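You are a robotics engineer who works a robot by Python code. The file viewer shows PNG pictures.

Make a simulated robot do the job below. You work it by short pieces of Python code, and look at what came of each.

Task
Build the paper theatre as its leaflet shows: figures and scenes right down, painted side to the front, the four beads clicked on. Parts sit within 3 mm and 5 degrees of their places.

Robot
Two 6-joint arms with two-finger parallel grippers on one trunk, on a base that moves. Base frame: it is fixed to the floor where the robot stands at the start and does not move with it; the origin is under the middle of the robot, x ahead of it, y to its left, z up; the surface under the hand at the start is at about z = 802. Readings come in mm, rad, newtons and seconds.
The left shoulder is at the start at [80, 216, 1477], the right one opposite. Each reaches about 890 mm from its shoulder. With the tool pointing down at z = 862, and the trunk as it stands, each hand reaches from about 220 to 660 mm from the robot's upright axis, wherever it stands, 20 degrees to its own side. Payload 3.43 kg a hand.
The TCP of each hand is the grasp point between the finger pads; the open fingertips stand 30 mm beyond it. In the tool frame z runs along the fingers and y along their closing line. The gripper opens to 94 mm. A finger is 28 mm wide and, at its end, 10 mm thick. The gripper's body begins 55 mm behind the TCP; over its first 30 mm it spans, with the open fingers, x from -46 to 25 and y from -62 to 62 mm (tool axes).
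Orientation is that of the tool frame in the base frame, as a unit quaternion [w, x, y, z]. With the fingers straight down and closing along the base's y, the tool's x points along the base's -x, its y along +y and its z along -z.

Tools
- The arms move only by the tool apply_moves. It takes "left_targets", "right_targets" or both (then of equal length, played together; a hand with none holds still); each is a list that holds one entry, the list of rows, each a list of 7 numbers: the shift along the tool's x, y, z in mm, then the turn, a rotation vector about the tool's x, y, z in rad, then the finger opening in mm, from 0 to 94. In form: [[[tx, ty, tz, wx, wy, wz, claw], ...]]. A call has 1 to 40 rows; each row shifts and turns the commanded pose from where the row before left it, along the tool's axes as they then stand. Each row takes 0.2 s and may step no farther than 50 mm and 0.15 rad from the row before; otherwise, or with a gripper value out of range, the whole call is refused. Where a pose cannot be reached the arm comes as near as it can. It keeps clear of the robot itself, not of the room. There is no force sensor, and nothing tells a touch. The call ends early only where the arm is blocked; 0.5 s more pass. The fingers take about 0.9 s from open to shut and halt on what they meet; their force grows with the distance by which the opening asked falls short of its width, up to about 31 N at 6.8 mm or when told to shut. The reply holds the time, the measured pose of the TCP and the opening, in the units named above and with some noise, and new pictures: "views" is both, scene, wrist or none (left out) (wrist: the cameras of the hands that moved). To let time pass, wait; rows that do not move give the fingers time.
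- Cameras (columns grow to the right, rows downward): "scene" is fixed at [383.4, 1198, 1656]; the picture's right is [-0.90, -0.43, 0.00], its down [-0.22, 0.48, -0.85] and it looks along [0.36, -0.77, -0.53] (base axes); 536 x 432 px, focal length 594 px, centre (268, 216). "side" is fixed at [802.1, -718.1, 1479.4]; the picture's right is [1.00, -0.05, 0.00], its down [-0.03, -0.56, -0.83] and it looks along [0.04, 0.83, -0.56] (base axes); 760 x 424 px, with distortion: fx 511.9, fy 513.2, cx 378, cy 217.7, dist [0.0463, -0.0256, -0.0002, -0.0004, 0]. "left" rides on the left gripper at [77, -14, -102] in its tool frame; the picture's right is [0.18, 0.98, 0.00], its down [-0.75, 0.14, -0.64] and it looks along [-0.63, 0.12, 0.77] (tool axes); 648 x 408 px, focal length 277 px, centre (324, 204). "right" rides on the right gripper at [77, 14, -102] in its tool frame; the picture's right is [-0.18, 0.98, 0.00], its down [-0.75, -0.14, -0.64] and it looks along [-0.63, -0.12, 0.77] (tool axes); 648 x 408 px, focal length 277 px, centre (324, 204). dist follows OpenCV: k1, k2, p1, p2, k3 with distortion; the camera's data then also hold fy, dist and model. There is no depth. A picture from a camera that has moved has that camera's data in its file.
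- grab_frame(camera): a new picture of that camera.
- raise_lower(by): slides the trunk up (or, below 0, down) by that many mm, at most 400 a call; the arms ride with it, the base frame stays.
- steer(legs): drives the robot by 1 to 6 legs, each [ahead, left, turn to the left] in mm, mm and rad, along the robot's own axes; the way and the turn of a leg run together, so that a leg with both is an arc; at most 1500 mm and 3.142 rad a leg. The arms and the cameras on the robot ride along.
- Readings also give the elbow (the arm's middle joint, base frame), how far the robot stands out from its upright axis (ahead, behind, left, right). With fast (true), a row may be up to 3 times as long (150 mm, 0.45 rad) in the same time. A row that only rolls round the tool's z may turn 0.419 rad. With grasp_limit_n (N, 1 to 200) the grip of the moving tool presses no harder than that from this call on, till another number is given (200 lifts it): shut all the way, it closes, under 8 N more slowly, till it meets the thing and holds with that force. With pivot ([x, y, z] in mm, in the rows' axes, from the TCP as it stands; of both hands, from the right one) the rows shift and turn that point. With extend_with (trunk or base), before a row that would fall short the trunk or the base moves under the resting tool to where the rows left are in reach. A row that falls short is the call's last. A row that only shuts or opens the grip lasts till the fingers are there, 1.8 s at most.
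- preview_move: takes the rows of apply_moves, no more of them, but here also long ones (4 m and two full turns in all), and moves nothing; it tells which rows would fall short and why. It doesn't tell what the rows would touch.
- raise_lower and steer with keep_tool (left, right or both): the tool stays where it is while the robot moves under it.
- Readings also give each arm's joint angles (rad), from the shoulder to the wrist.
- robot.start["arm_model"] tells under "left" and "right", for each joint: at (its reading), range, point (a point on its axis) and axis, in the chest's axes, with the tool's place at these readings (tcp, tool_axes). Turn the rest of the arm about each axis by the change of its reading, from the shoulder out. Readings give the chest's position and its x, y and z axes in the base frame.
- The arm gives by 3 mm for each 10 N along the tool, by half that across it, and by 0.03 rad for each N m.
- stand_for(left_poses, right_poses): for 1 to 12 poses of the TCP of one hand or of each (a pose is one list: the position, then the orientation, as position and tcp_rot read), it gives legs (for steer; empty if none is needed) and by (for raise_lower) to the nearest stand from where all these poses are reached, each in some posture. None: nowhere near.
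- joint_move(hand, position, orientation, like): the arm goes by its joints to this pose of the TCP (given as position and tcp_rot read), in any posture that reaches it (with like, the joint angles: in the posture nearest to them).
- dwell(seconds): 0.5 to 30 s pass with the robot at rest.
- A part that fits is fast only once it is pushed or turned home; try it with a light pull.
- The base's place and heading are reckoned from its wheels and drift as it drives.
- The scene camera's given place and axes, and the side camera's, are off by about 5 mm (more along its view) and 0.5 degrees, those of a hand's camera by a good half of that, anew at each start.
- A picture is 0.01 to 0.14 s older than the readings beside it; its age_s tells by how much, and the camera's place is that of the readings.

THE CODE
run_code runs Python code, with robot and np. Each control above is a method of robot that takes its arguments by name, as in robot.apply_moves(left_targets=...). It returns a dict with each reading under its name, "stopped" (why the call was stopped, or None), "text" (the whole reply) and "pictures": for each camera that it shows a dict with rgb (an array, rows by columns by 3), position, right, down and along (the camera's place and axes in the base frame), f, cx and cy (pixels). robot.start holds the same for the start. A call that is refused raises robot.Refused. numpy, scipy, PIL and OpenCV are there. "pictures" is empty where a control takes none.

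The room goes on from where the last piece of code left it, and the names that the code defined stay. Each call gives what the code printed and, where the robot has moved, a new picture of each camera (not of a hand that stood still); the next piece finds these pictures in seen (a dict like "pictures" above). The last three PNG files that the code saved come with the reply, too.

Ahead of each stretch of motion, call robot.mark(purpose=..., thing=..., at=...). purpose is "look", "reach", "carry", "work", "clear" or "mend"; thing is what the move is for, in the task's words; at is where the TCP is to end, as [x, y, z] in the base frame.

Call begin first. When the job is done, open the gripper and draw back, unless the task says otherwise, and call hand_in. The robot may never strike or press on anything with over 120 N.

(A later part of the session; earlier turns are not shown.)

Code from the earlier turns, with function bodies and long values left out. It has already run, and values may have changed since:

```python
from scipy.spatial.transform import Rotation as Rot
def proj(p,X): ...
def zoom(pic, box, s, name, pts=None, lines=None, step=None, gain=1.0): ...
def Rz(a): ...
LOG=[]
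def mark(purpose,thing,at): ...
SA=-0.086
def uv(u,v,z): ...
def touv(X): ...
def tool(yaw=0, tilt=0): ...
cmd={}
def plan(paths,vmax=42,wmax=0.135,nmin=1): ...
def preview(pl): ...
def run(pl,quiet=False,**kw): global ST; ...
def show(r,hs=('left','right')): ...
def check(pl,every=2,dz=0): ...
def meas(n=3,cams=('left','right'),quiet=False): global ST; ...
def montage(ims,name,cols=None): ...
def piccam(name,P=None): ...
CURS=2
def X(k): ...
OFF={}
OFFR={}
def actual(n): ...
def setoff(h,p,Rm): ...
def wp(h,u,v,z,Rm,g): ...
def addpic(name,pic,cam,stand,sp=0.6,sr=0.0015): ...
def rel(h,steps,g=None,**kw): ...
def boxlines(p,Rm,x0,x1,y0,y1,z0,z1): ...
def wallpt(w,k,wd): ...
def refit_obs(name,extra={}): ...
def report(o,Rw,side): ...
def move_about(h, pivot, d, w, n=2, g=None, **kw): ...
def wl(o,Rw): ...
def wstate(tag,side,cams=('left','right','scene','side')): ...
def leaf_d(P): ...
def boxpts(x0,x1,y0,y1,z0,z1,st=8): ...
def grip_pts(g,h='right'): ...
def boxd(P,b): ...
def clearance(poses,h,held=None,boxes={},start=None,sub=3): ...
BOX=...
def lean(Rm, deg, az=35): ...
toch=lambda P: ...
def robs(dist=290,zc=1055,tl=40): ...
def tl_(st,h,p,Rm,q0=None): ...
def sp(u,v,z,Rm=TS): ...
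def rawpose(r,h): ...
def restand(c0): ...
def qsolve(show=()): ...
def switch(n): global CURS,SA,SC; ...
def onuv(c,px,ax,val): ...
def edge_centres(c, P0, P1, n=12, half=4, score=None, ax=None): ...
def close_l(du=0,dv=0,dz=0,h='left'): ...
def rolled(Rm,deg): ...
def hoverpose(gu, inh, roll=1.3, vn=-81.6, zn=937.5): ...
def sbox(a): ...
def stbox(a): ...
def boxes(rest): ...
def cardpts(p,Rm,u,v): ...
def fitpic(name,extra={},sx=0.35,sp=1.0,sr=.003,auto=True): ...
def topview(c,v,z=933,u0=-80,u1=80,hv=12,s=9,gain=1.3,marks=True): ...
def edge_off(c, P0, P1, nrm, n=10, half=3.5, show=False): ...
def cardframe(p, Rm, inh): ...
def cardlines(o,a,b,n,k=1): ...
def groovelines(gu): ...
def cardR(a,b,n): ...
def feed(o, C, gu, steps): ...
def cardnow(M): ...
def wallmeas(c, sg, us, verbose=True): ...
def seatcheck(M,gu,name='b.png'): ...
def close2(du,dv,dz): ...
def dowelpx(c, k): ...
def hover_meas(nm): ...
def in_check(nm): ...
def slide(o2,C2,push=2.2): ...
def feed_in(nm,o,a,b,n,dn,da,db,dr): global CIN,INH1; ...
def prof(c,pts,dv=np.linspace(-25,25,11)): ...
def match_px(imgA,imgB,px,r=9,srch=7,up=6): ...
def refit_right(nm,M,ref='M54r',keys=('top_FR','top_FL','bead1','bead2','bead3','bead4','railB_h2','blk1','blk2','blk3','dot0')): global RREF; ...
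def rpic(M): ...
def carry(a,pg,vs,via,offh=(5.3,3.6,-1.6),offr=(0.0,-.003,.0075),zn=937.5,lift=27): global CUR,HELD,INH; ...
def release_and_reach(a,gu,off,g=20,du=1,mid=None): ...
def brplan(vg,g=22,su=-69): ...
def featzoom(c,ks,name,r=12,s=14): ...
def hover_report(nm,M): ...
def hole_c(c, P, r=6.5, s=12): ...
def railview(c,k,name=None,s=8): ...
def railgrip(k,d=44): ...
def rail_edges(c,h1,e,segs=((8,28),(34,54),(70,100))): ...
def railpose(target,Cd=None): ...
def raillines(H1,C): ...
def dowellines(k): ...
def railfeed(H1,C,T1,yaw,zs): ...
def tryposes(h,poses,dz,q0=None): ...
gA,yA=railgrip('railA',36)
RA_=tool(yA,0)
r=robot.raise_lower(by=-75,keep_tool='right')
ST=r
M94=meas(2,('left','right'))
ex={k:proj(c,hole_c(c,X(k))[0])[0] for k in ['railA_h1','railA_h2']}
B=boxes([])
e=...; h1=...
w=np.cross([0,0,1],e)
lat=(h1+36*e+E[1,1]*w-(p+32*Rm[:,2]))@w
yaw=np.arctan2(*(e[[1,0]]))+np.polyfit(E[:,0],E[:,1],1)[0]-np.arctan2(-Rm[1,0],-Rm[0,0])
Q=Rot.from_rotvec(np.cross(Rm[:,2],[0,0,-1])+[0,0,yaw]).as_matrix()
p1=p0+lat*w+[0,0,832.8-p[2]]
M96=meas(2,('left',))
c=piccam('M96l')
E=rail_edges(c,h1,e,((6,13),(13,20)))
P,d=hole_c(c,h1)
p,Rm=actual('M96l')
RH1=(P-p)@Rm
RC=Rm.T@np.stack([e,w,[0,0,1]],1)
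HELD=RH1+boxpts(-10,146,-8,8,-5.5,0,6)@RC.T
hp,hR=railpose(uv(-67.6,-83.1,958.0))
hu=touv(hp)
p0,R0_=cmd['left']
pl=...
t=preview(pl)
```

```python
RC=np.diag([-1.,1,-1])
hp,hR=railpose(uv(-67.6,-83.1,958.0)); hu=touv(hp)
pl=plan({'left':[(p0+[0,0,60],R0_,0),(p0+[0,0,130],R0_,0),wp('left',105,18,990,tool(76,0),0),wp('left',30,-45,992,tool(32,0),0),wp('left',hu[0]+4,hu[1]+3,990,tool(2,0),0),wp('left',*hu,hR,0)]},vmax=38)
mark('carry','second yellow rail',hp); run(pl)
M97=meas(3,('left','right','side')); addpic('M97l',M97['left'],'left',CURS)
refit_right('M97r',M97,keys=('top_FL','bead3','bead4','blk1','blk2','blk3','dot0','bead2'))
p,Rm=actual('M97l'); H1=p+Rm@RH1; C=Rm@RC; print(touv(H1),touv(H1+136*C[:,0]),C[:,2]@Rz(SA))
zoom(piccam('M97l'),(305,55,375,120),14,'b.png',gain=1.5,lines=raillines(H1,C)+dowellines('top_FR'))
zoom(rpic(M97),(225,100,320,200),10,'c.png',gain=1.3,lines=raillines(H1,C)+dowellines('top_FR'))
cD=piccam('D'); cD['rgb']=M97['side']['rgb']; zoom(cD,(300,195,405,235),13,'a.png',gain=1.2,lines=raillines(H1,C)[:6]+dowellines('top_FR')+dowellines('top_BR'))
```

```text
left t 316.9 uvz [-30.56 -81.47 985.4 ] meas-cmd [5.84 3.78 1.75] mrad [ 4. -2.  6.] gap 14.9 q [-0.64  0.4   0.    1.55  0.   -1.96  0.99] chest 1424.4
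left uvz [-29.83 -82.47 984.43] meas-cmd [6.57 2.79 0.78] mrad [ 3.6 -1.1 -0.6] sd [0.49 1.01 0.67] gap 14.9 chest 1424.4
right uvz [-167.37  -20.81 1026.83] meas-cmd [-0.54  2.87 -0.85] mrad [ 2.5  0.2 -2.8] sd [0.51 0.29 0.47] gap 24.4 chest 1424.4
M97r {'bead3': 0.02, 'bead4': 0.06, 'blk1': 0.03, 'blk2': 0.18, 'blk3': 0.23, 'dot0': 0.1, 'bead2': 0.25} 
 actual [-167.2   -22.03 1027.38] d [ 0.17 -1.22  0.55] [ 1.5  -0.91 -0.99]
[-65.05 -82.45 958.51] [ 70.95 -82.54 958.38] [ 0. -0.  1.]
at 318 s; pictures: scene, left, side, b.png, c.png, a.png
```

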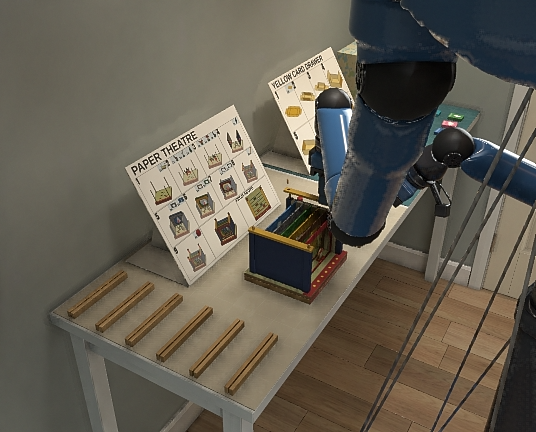

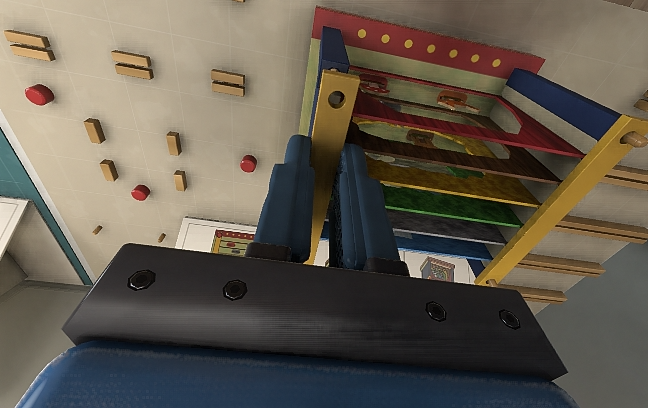

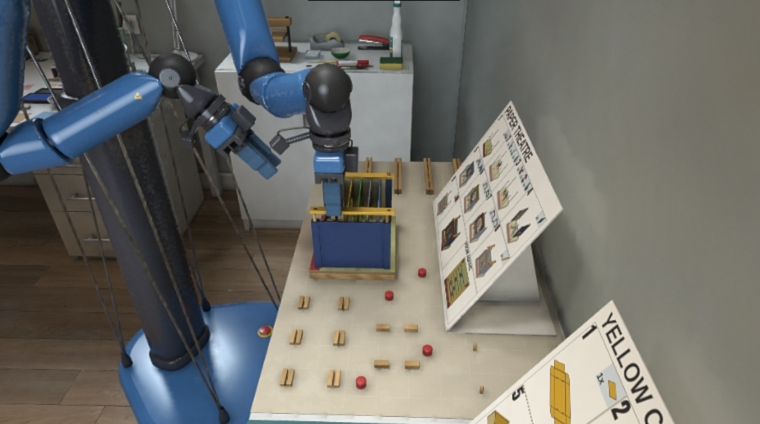

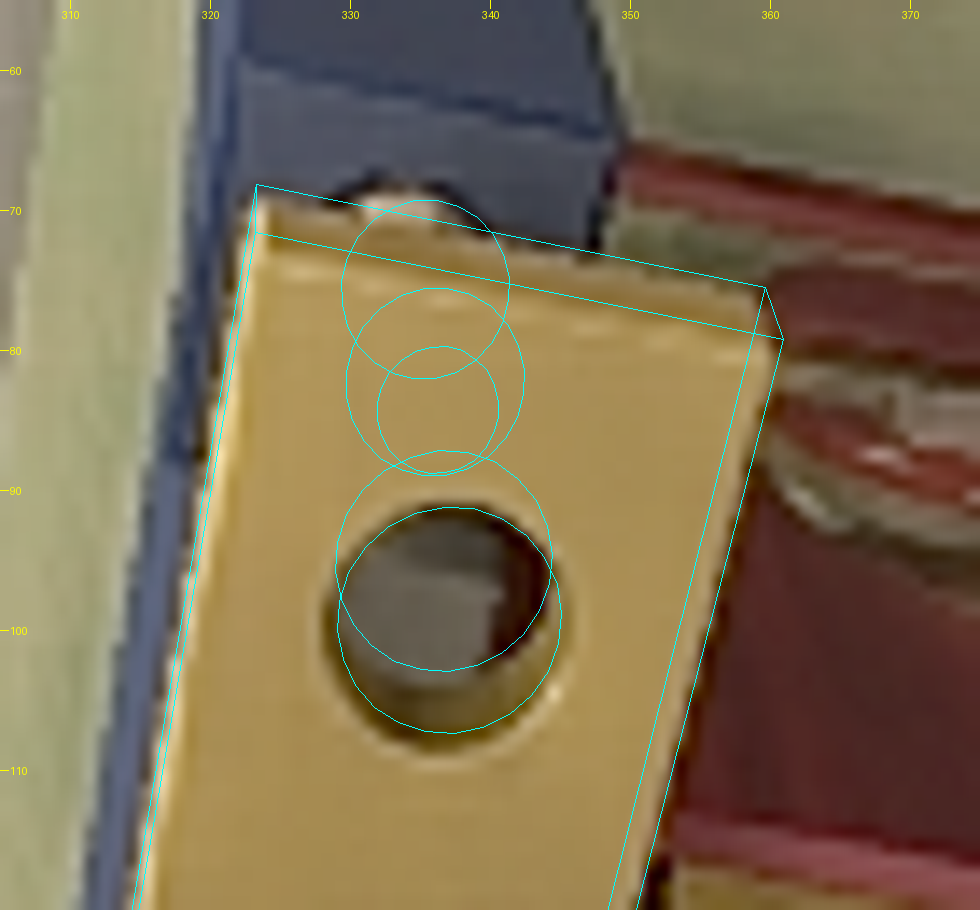

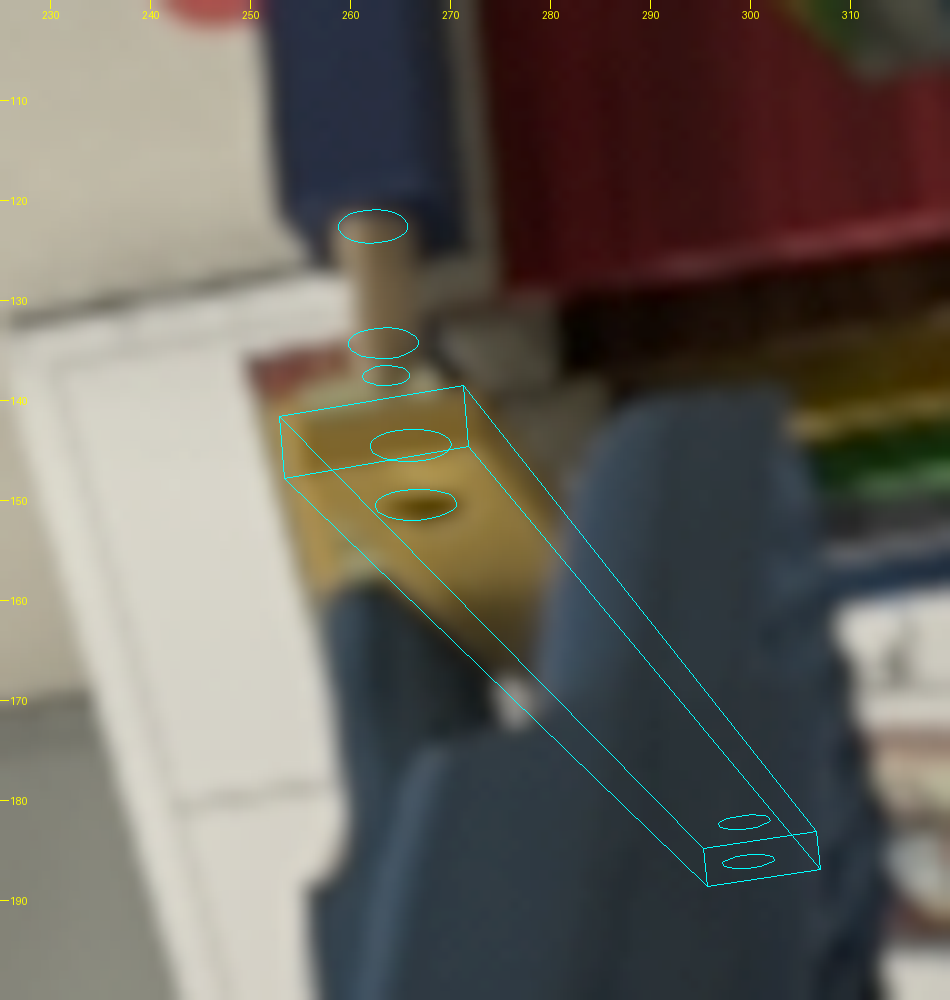

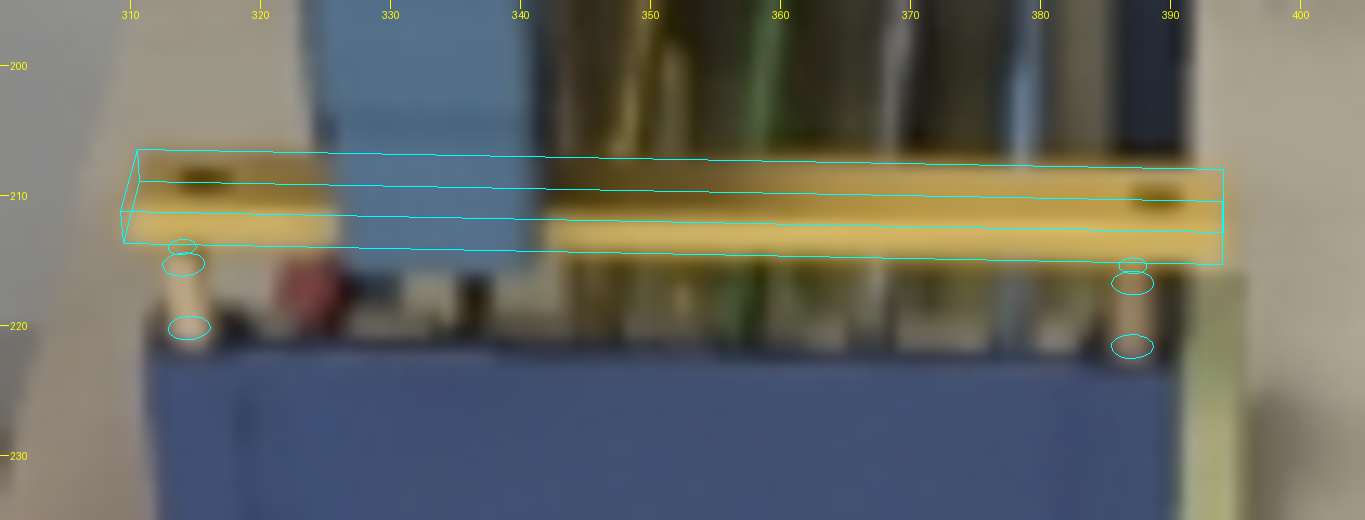

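```python
fitpic('M97l')
ks=['top_FL','top_BL']; fz=featzoom(piccam('M97l'),ks,'a.png',r=16,s=14)
p,Rm=actual('M97l'); H1=p+Rm@RH1; C=Rm@RC; print(touv(H1),touv(H1+136*C[:,0]),C[:,2]@Rz(SA))
zoom(piccam('M97l'),(305,15,375,120),10,'b.png',gain=1.5,lines=raillines(H1,C)+dowellines('top_FR')+boxlines(uv(-68.1,-83.1,0),Rz(SA),-6.75,6.75,-6.75,6.75,823.8,933.8))
```

```text
M97l {'dot0': 0.01, 'dot1': 0.05, 'dot2': 0.01, 'dot3': 0.04, 'dot4': 0.04, 'dot5': 0.01, 'dot6': 0.03} 
 actual [-29.56 -81.75 984.27] d [ 0.27  0.72 -0.16] [ 0.54 -0.45 -1.02]
[-64.77 -81.68 958.33] [ 71.23 -81.91 958.27] [ 0. -0.  1.]
at 318 s; pictures: a.png, b.png
```

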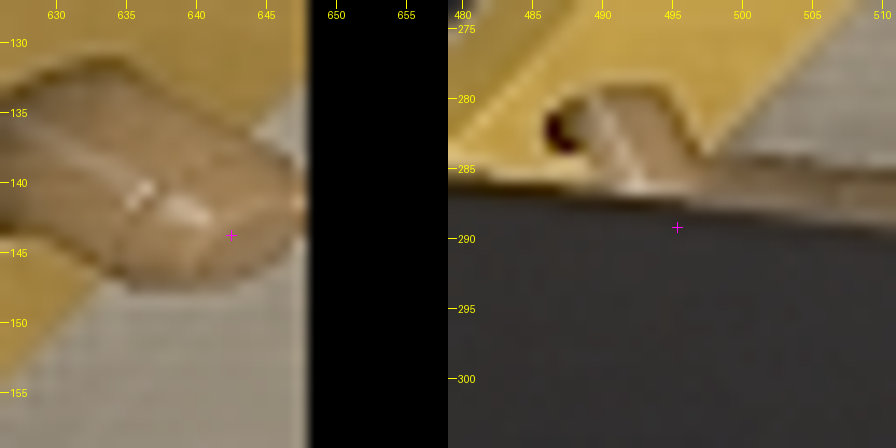

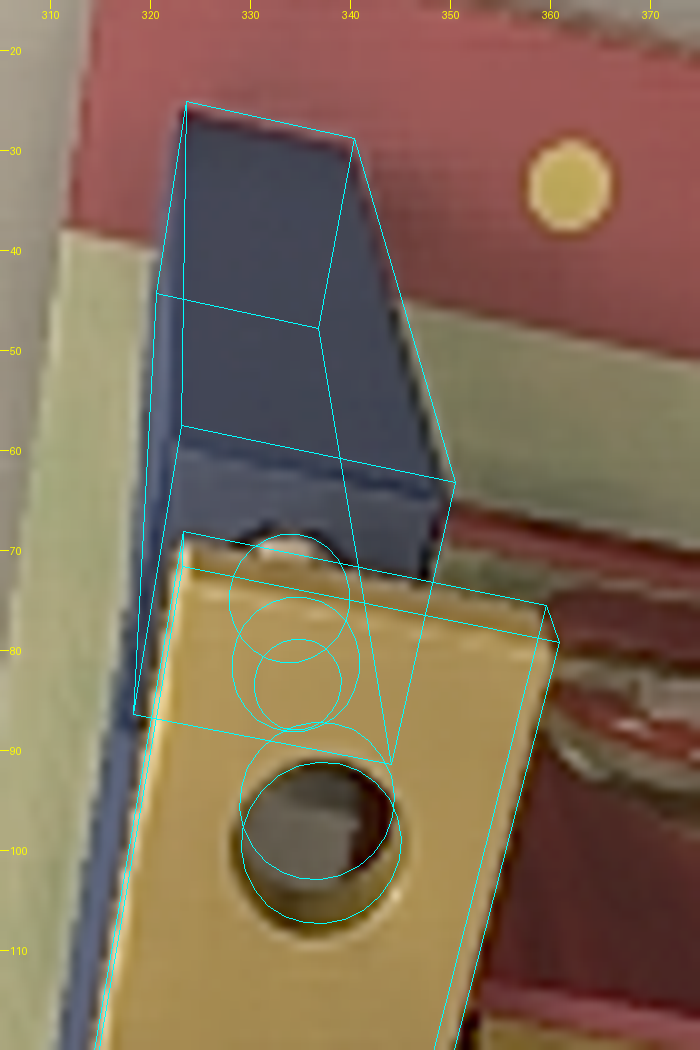

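```python
H1m=H1+0.2*C[:,0]; T1=uv(-68.0,-83.1,0)
run(railfeed(H1m,C,T1,0.0,[956.5,954.2]))
M98=meas(2,('left','right','side')); addpic('M98l',M98['left'],'left',CURS); fitpic('M98l')
p,Rm=actual('M98l'); H1=p+Rm@RH1; C=Rm@RC; print(touv(H1),touv(H1+136*C[:,0]),C[:,2]@Rz(SA))
zoom(piccam('M98l'),(305,55,375,120),14,'b.png',gain=1.7,lines=raillines(H1,C)[-4:-2]+dowellines('top_FR')[:1])
cD['rgb']=M98['side']['rgb']; zoom(cD,(300,195,405,235),13,'a.png',gain=1.2)
```

```text
left t 319.3 uvz [-34.2  -83.84 980.4 ] meas-cmd [5.63 2.73 0.86] mrad [ 6. -1. -2.] gap 14.9 q [-0.66  0.4   0.    1.54 -0.   -1.94  0.99] chest 1424.4
left uvz [-33.94 -84.59 980.75] meas-cmd [5.89 1.99 1.21] mrad [ 5.9 -1.8 -1.7] sd [0.3  0.76 0.35] gap 14.9 chest 1424.4
right uvz [-167.37  -20.75 1026.88] meas-cmd [-0.53  2.93 -0.79] mrad [ 1.8  0.2 -3. ] sd [0.52 0.31 0.42] gap 24.4 chest 1424.4
M98l {'dot0': 0.03, 'dot1': 0.04, 'dot2': 0.05, 'dot3': 0.02, 'dot4': 0.06, 'dot5': 0.05, 'dot6': 0.02} 
 actual [-34.15 -84.45 979.85] d [-0.21  0.14 -0.9 ] [-1.16 -0.04 -0.78]
[-69.34 -84.45 953.88] [ 66.66 -84.56 953.93] [-0. -0.  1.]
at 320 s; pictures: scene, left, side, b.png, a.png
```

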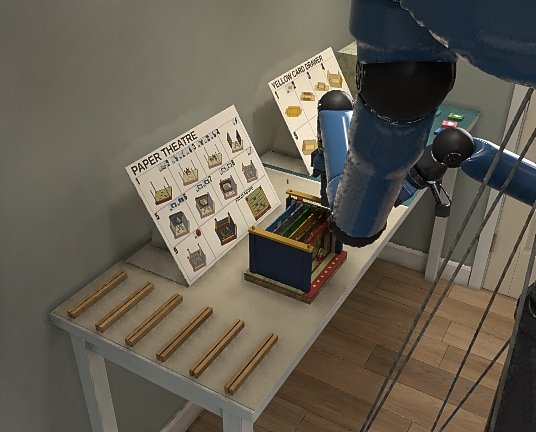

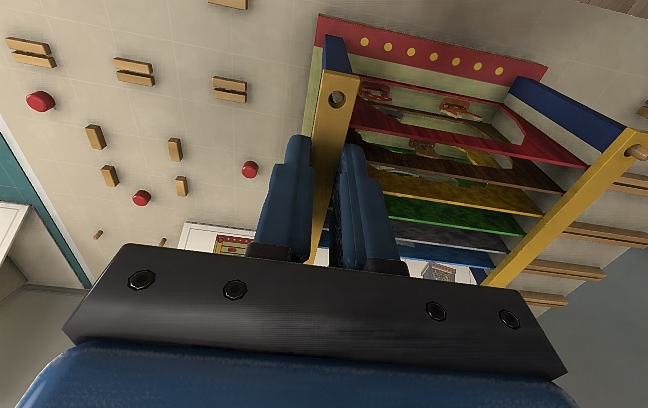

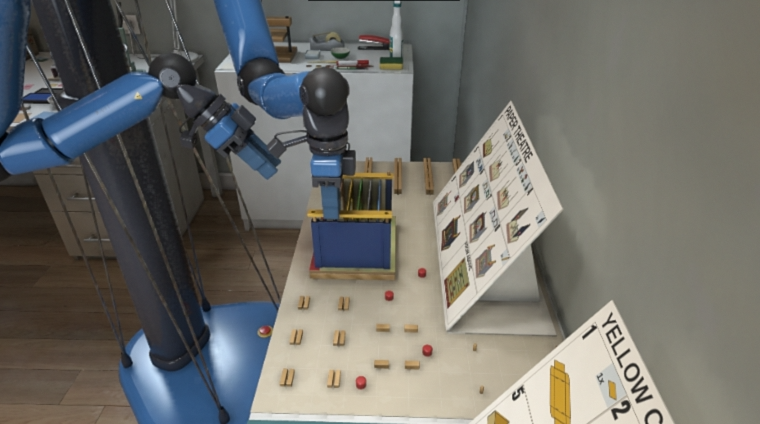

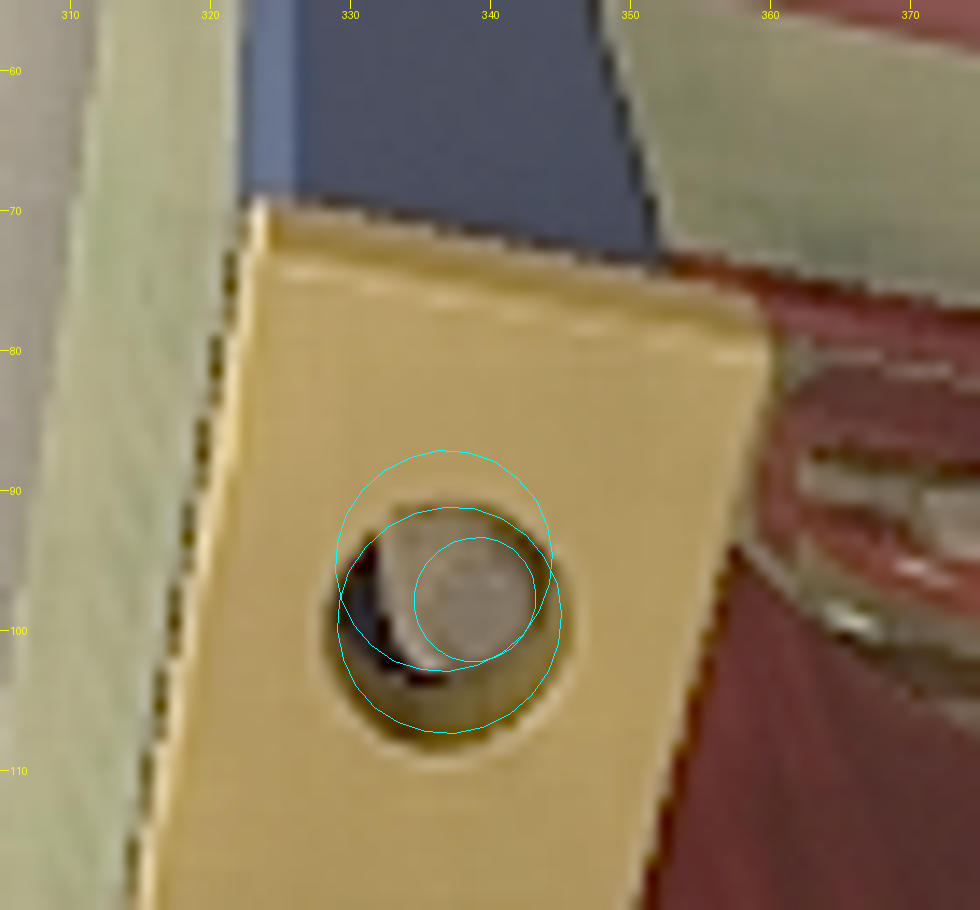

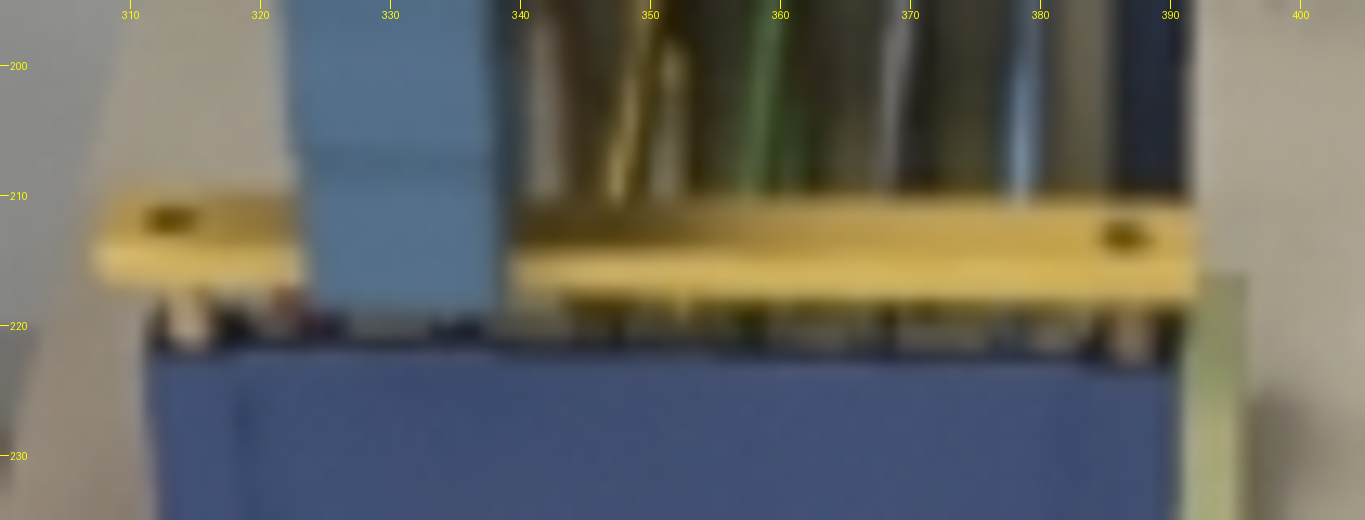

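```python
rel('left',[(.9,1.05,-.2),(0,0,-2),(0,0,-2.6)])
M99=meas(2,('left','right','side')); addpic('M99l',M99['left'],'left',CURS); fitpic('M99l')
p,Rm=actual('M99l'); H1=p+Rm@RH1; C=Rm@RC; print(touv(H1),touv(H1+136*C[:,0]),C[:,2]@Rz(SA))
zoom(piccam('M99l'),(305,55,375,120),14,'b.png',gain=1.7,lines=raillines(H1,C)[-4:-2]+dowellines('top_FR')[:1])
cD['rgb']=M99['side']['rgb']; zoom(cD,(300,195,405,235),13,'a.png',gain=1.2)
```

```text
left t 321.7 uvz [-33.48 -82.58 975.7 ] meas-cmd [5.45 2.94 0.96] mrad [ 6.  1. -4.] gap 14.9 q [-0.65  0.39  0.    1.54  0.   -1.93  0.99] chest 1424.4
left uvz [-33.66 -83.91 975.32] meas-cmd [5.27 1.61 0.57] mrad [ 5.2 -0.6 -3.8] sd [0.27 1.41 0.38] gap 14.9 chest 1424.4
right uvz [-167.29  -20.79 1026.83] meas-cmd [-0.45  2.88 -0.85] mrad [ 2.3  0.2 -2.9] sd [0.49 0.31 0.47] gap 24.4 chest 1424.4
M99l {'dot0': 0.04, 'dot1': 0.04, 'dot2': 0.03, 'dot3': 0.03, 'dot4': 0.03, 'dot5': 0.03, 'dot6': 0.01} 
 actual [-33.54 -82.92 975.13] d [ 0.11  1.   -0.19] [ 0.77 -0.23  0.18]
[-68.76 -82.85 949.19] [ 67.24 -83.11 949.11] [ 0. -0.  1.]
at 323 s; pictures: scene, left, side, b.png, a.png
```

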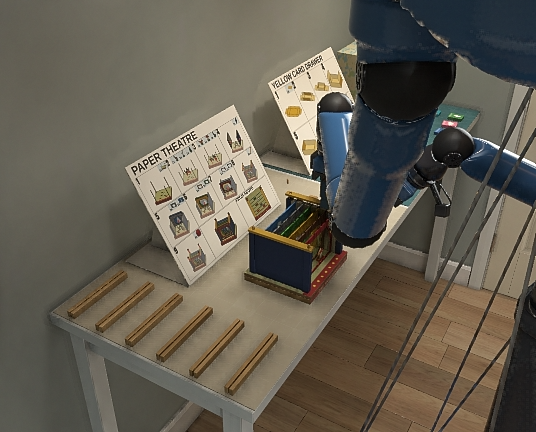

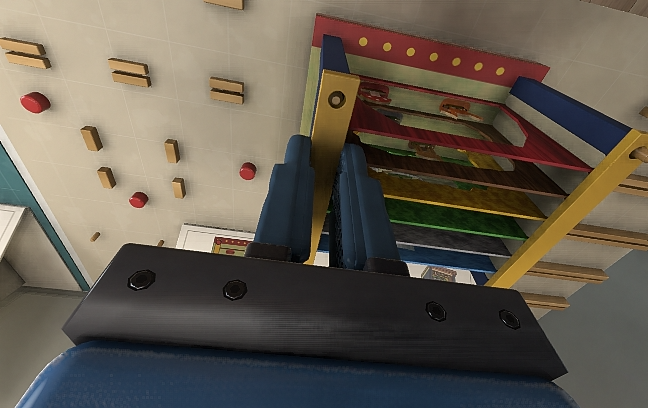

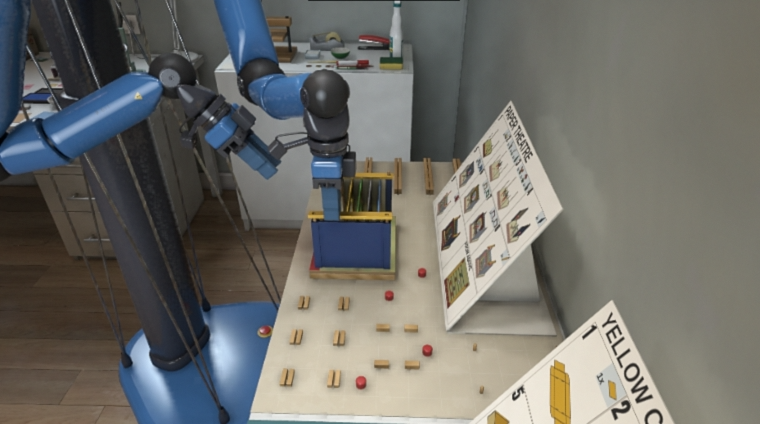

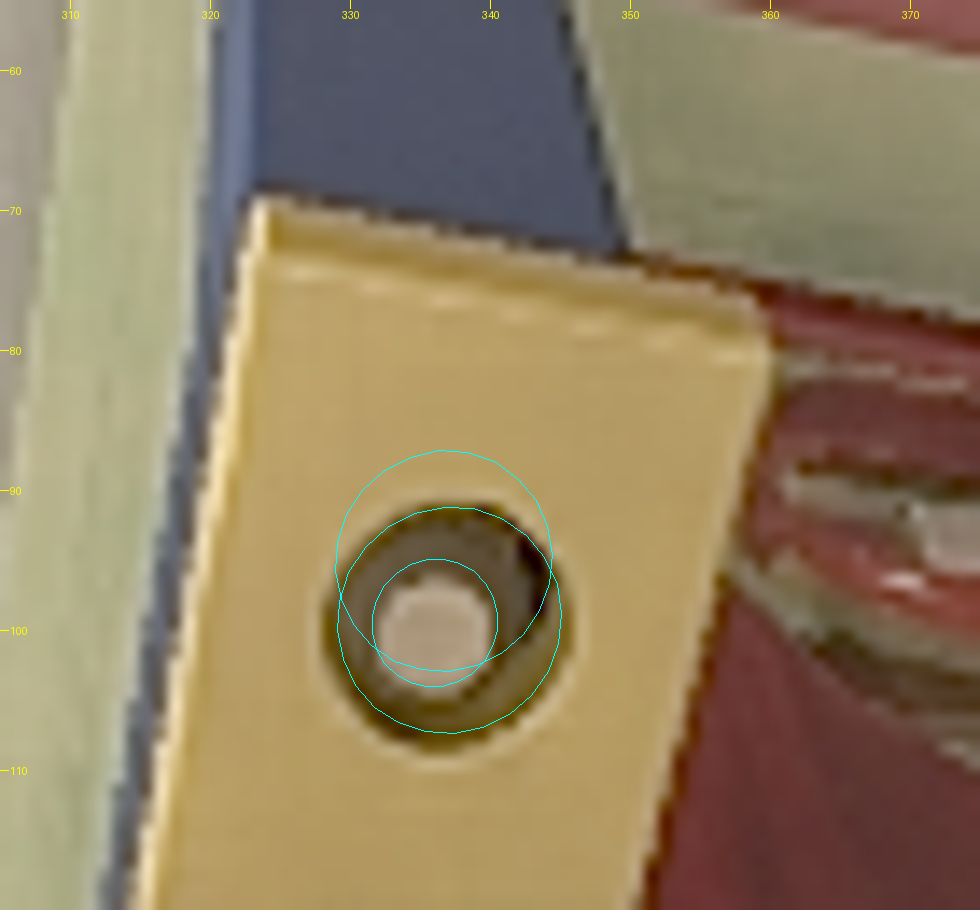

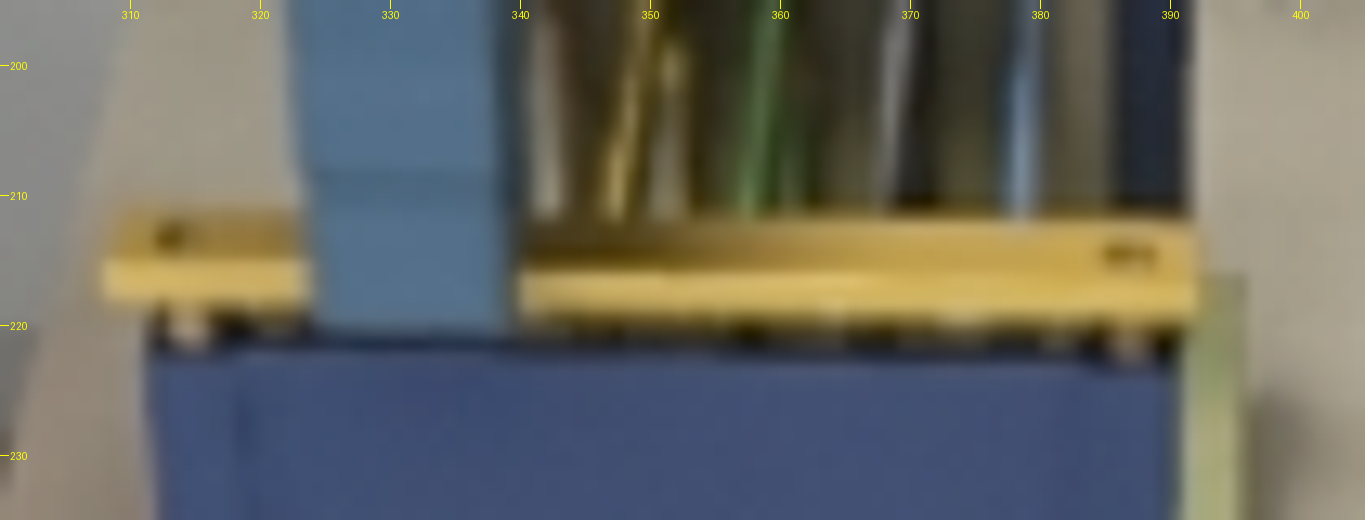

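```python
mark('work','second yellow rail',uv(-33,-83,965))
rel('left',[(.5,-.1,-2.5),(0,0,-4),(0,0,-3),(0,0,-1.7)])
M100=meas(2,('left','right','side')); addpic('M100l',M100['left'],'left',CURS); fitpic('M100l')
p,Rm=actual('M100l'); H1=p+Rm@RH1; C=Rm@RC; print(touv(H1),touv(H1+136*C[:,0]),C[:,2]@Rz(SA))
cD['rgb']=M100['side']['rgb']; zoom(cD,(300,195,405,235),13,'a.png',gain=1.2)
def cyl(c,P,r,z0,z1):
    t=np.linspace(0,2*np.pi,33); return [[np.r_[P[:2],0]+[r*np.cos(a),r*np.sin(a),z] for a in t] for z in(z0,z1)]
ims=[]
for nm,k in [('M100l','bead2'),('M100l','bead3'),('M100l','bead4'),('M57l','bead1'),('M79l','bead1'),('M52l','bead3')]:
    c=piccam(nm); q=proj(c,X(k))[0]; x0,y0=int(q[0])-18,int(q[1])-18; ims.append(zoom(c,(x0,y0,x0+36,y0+36),13,None,gain=1.4,lines=cyl(c,X(k),8,802.4,814.4),step=10))
montage(ims,'b.png',3)
zoom(M100['left'],(300,50,380,125),10,'c.png',gain=1.5)
```

```text
left t 323.7 uvz [-33.06 -82.95 965.8 ] meas-cmd [5.37 2.67 2.26] mrad [ 6.  1. -4.] gap 14.9 q [-0.65  0.39  0.    1.51  0.   -1.9   0.99] chest 1424.5
left uvz [-32.99 -83.61 965.8 ] meas-cmd [5.44 2.01 2.26] mrad [ 5.5 -1.  -3.4] sd [0.02 0.66 0.  ] gap 14.9 chest 1424.4
right uvz [-167.65  -20.6  1026.9 ] meas-cmd [-0.81  3.08 -0.78] mrad [ 1.7  0.1 -3. ] sd [0.55 0.28 0.45] gap 24.4 chest 1424.4
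M100l {'dot0': 0.04, 'dot1': 0.04, 'dot2': 0.03, 'dot3': 0.02, 'dot4': 0.05, 'dot5': 0.02, 'dot6': 0.01} 
 actual [-33.41 -83.6  965.62] d [-0.42  0.02 -0.18] [-0.32  0.47  0.6 ]
[-68.64 -83.57 939.7 ] [ 67.36 -83.73 939.57] [ 0. -0.  1.]
at 325 s; pictures: scene, left, side, a.png, b.png, c.png
```

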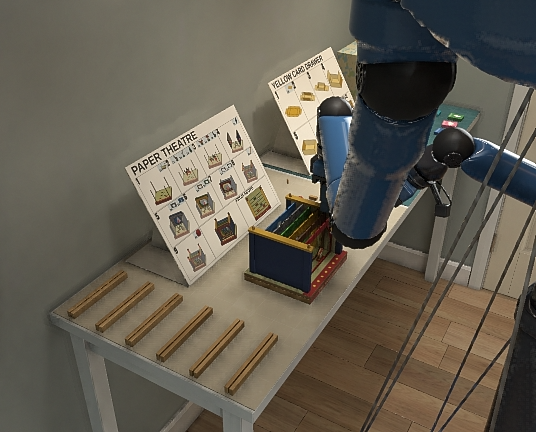

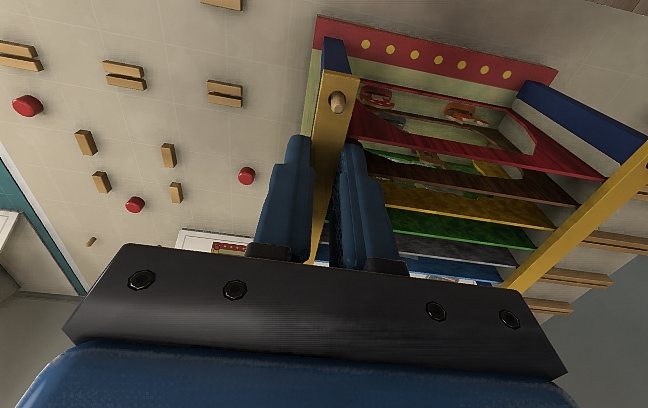

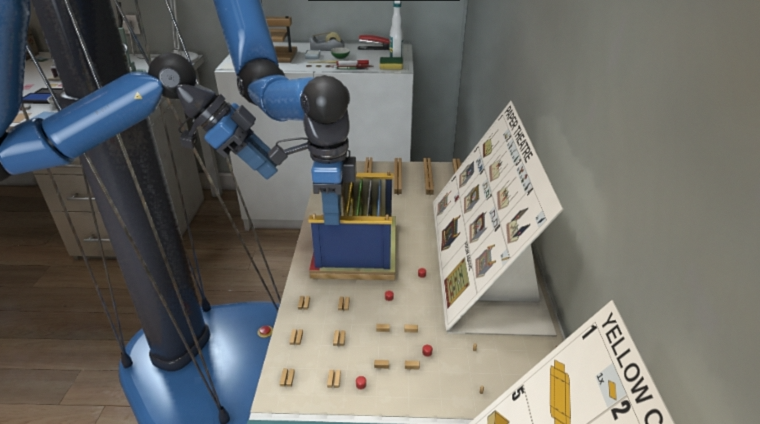

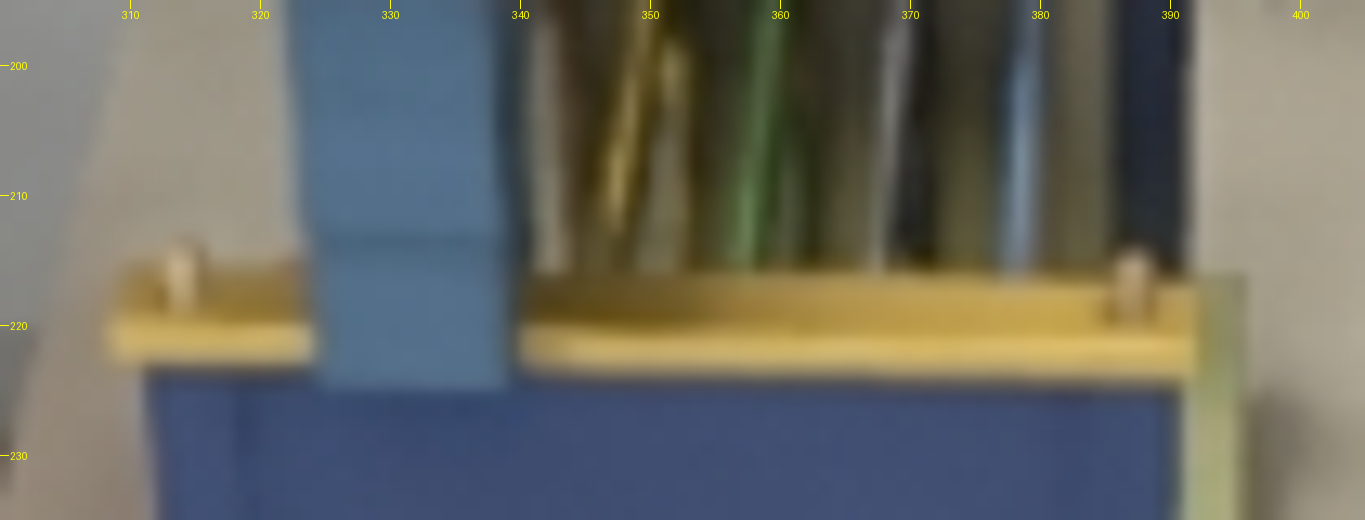

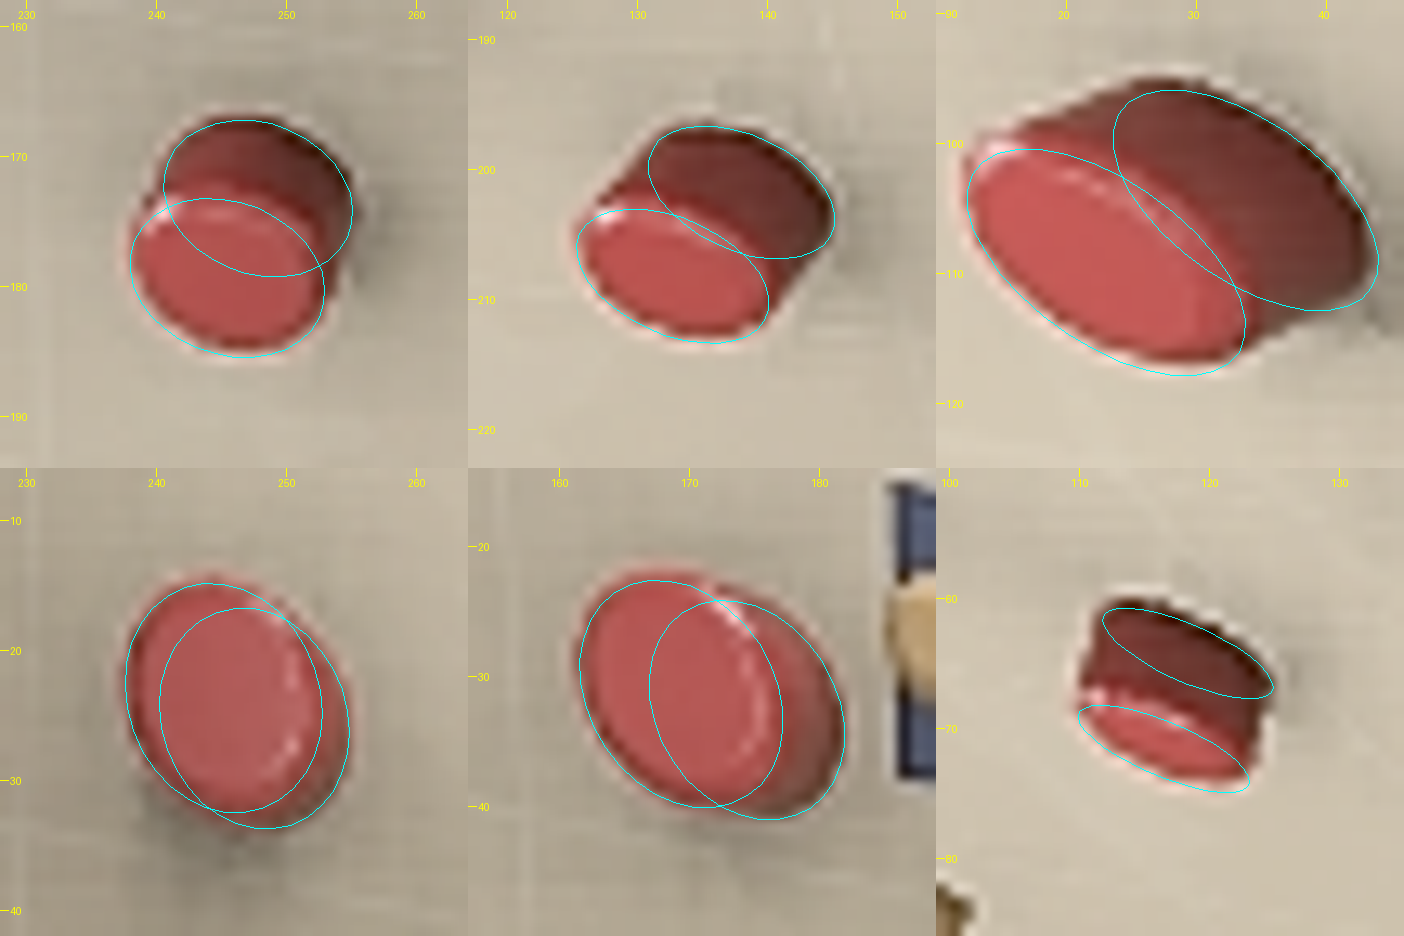

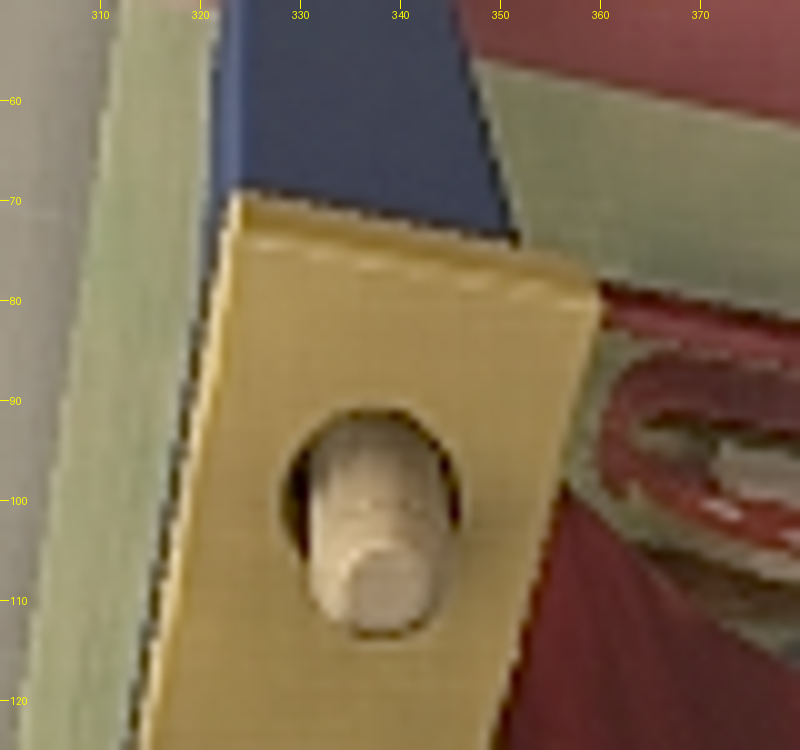

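```python
ZTAB=802.4
def beadgrip(P,Rm,xo,clr=1.2):
    # TCP pose that puts the bead's axis through the fingertip edge at tool x=xo, the pad's low corner clr above the table
    z=ZTAB+clr-30*Rm[2,2]+13*abs(Rm[2,0]); d=Rm@[xo,0,30]
    return np.r_[P[:2]-d[:2],z]
RB1=tool(90,-20); g1=touv(beadgrip(X('bead1'),RB1,-6)); print(g1)
p0,R0_=cmd['left']; mark('clear','second yellow rail',uv(-33,-83,990))
run({'left':[(p0+Rz(SA)@[0,.3,1.5],R0_,0),(p0+Rz(SA)@[0,.3,1.5],R0_,24)]},quiet=True); print('gap',ST['left_finger_gap'])
p1=cmd['left'][0]
OFF['left']=Rz(SA)@np.array([4.5,1.5,1.0]); OFFR['left']=Rot.from_rotvec(Rz(SA)@[.003,-.003,.0]).as_matrix()
pl=plan({'left':[(p1+[0,0,20],R0_,25),wp('left',45,-76,997,tool(48,-8),30),wp('left',125,g1[1],985,tool(85,-18),30),wp('left',g1[0]+1,g1[1],925,RB1,30),wp('left',g1[0]+1,g1[1],g1[2]+14,RB1,30)]},vmax=42)
BOX['railR']=(-78,79,-91,-75,933,940)
B=boxes([]); B.update({'placed':(-51,52,-83,83,823,932.4),'railL':BOX['railL'],'railR':BOX['railR'],'stage':(-86,86,-100,100,802,824),'rhand':(-260,-140,-70,30,990,1130)})
clearance(pl['left'],'left',None,B); check(pl,2); t=preview(pl); print(t)
```

```text
[139.83 -75.51 836.24]
gap 24.1
{'hand/leaflet': (13.7, 16), 'hand/wallR': (11.4, 0), 'hand/FR': (19.4, 0), 'hand/BR': (17.2, 11), 'hand/placed': (10.9, 0), 'hand/railR': (5.1, 0), 'hand/stage': (29.7, 16), 'hand/rhand': (11.8, 0)}
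left 0 [-37.46 -85.18 987.25] tip [-37.55 -85.32 957.25] q [-0.66  0.4   0.    1.56  0.01 -1.96  1.02] err 0.0 elb [ 217.9   108.21 -319.16]
left 2 [-15.15 -82.16 993.56] tip [-16.33 -82.86 963.6 ] q [-0.6   0.43  0.    1.53  0.05 -1.97  1.23] err 0.0 elb [ 233.03  110.16 -312.84]
left 4 [  7.92 -79.59 995.33] tip [  5.82 -81.16 965.45] q [-0.55  0.47  0.    1.48  0.09 -1.95  1.44] err 0.0 elb [ 247.15  114.01 -306.82]
left 6 [ 33.06 -77.72 995.97] tip [ 30.3  -80.51 966.23] q [-0.49  0.5   0.    1.42  0.14 -1.91  1.65] err 0.0 elb [ 261.46  119.05 -300.23]
left 8 [ 61.85 -77.28 995.28] tip [ 58.94 -81.95 965.79] q [-0.43  0.53  0.    1.37  0.19 -1.85  1.85] err 0.0 elb [ 275.2   126.03 -293.69]
left 10 [ 91.32 -77.09 991.92] tip [ 89.12 -84.19 962.85] q [-0.38  0.55  0.    1.32  0.23 -1.76  2.04] err 0.0 elb [ 284.31  135.06 -290.08]
left 12 [125.16 -77.01 977.23] tip [124.49 -86.64 948.82] q [-0.32  0.56  0.    1.23  0.27 -1.6   2.21] err 0.0 elb [ 291.85  144.72 -287.17]
left 14 [136.33 -77.01 899.02] tip [136.24 -87.35 870.86] q [-0.31  0.58  0.    0.96  0.29 -1.33  2.18] err 0.0 elb [ 297.4   146.54 -283.44]
left 16 [136.33 -77.01 849.24] tip [136.24 -87.35 821.08] q [-0.31  0.64  0.    0.68  0.31 -1.13  2.11] err 0.0 elb [ 313.71  141.35 -268.75]
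every row is in reach
at 326 s; pictures: scene, left, side
```

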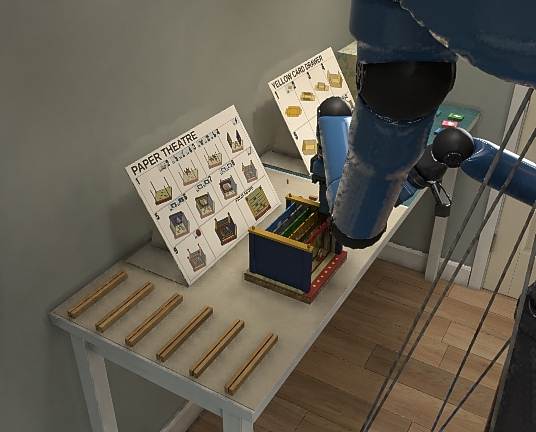

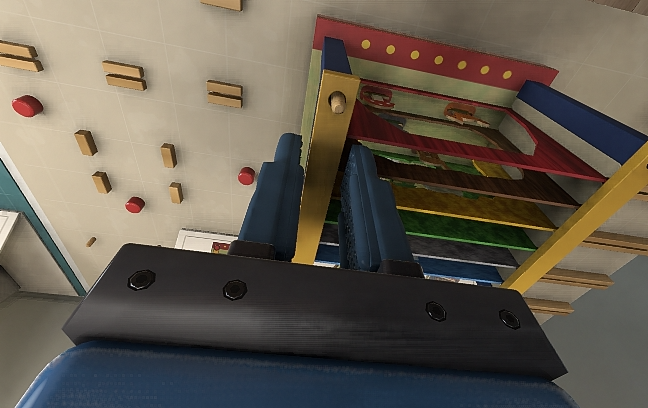

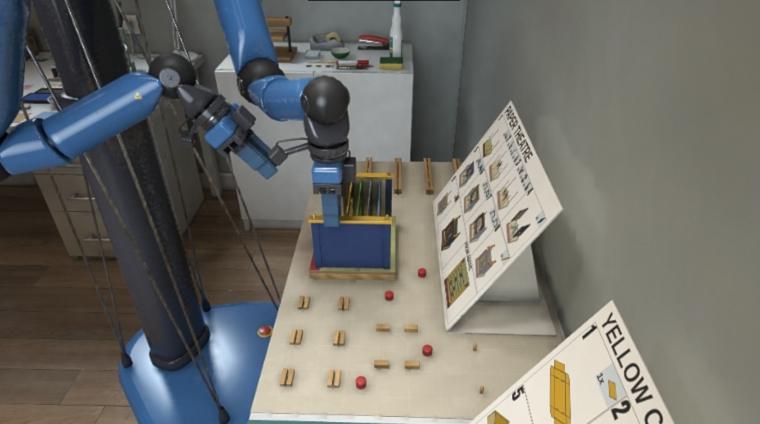

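```python
pl=plan({'left':[(p1+[0,0,20],R0_,25),wp('left',45,-76,997,tool(48,-8),27),wp('left',125,g1[1],985,tool(85,-18),27),wp('left',g1[0],g1[1],925,RB1,27),wp('left',g1[0],g1[1],g1[2]+14,RB1,27)]},vmax=42)
mark('reach','bead',uv(*g1)); run(pl)
M101=meas(2,('left','side')); addpic('M101l',M101['left'],'left',CURS); c=piccam('M101l')
zoom(c,(250,80,410,220),7,'a.png',gain=1.4,lines=cyl(c,X('bead1'),8,802.4,814.4))
cD['rgb']=M101['side']['rgb']; zoom(cD,(300,195,460,295),8,'b.png',gain=1.2)
```

```text
left t 329.6 uvz [138.05 -74.11 850.1 ] meas-cmd [2.72 2.89 0.86] mrad [1. 3. 2.] gap 26.9 q [-0.3   0.64  0.    0.69  0.31 -1.13  2.11] chest 1424.4
left uvz [139.25 -74.84 850.15] meas-cmd [3.92 2.17 0.91] mrad [1.  1.7 1.6] sd [1.14 0.81 0.2 ] gap 26.9 chest 1424.4
right uvz [-167.76  -21.14 1027.25] meas-cmd [-0.92  2.54 -0.43] mrad [ 2.9 -0.3 -3.8] sd [0.   0.05 0.05] gap 24.4 chest 1424.4
at 331 s; pictures: scene, left, side, a.png, b.png
```

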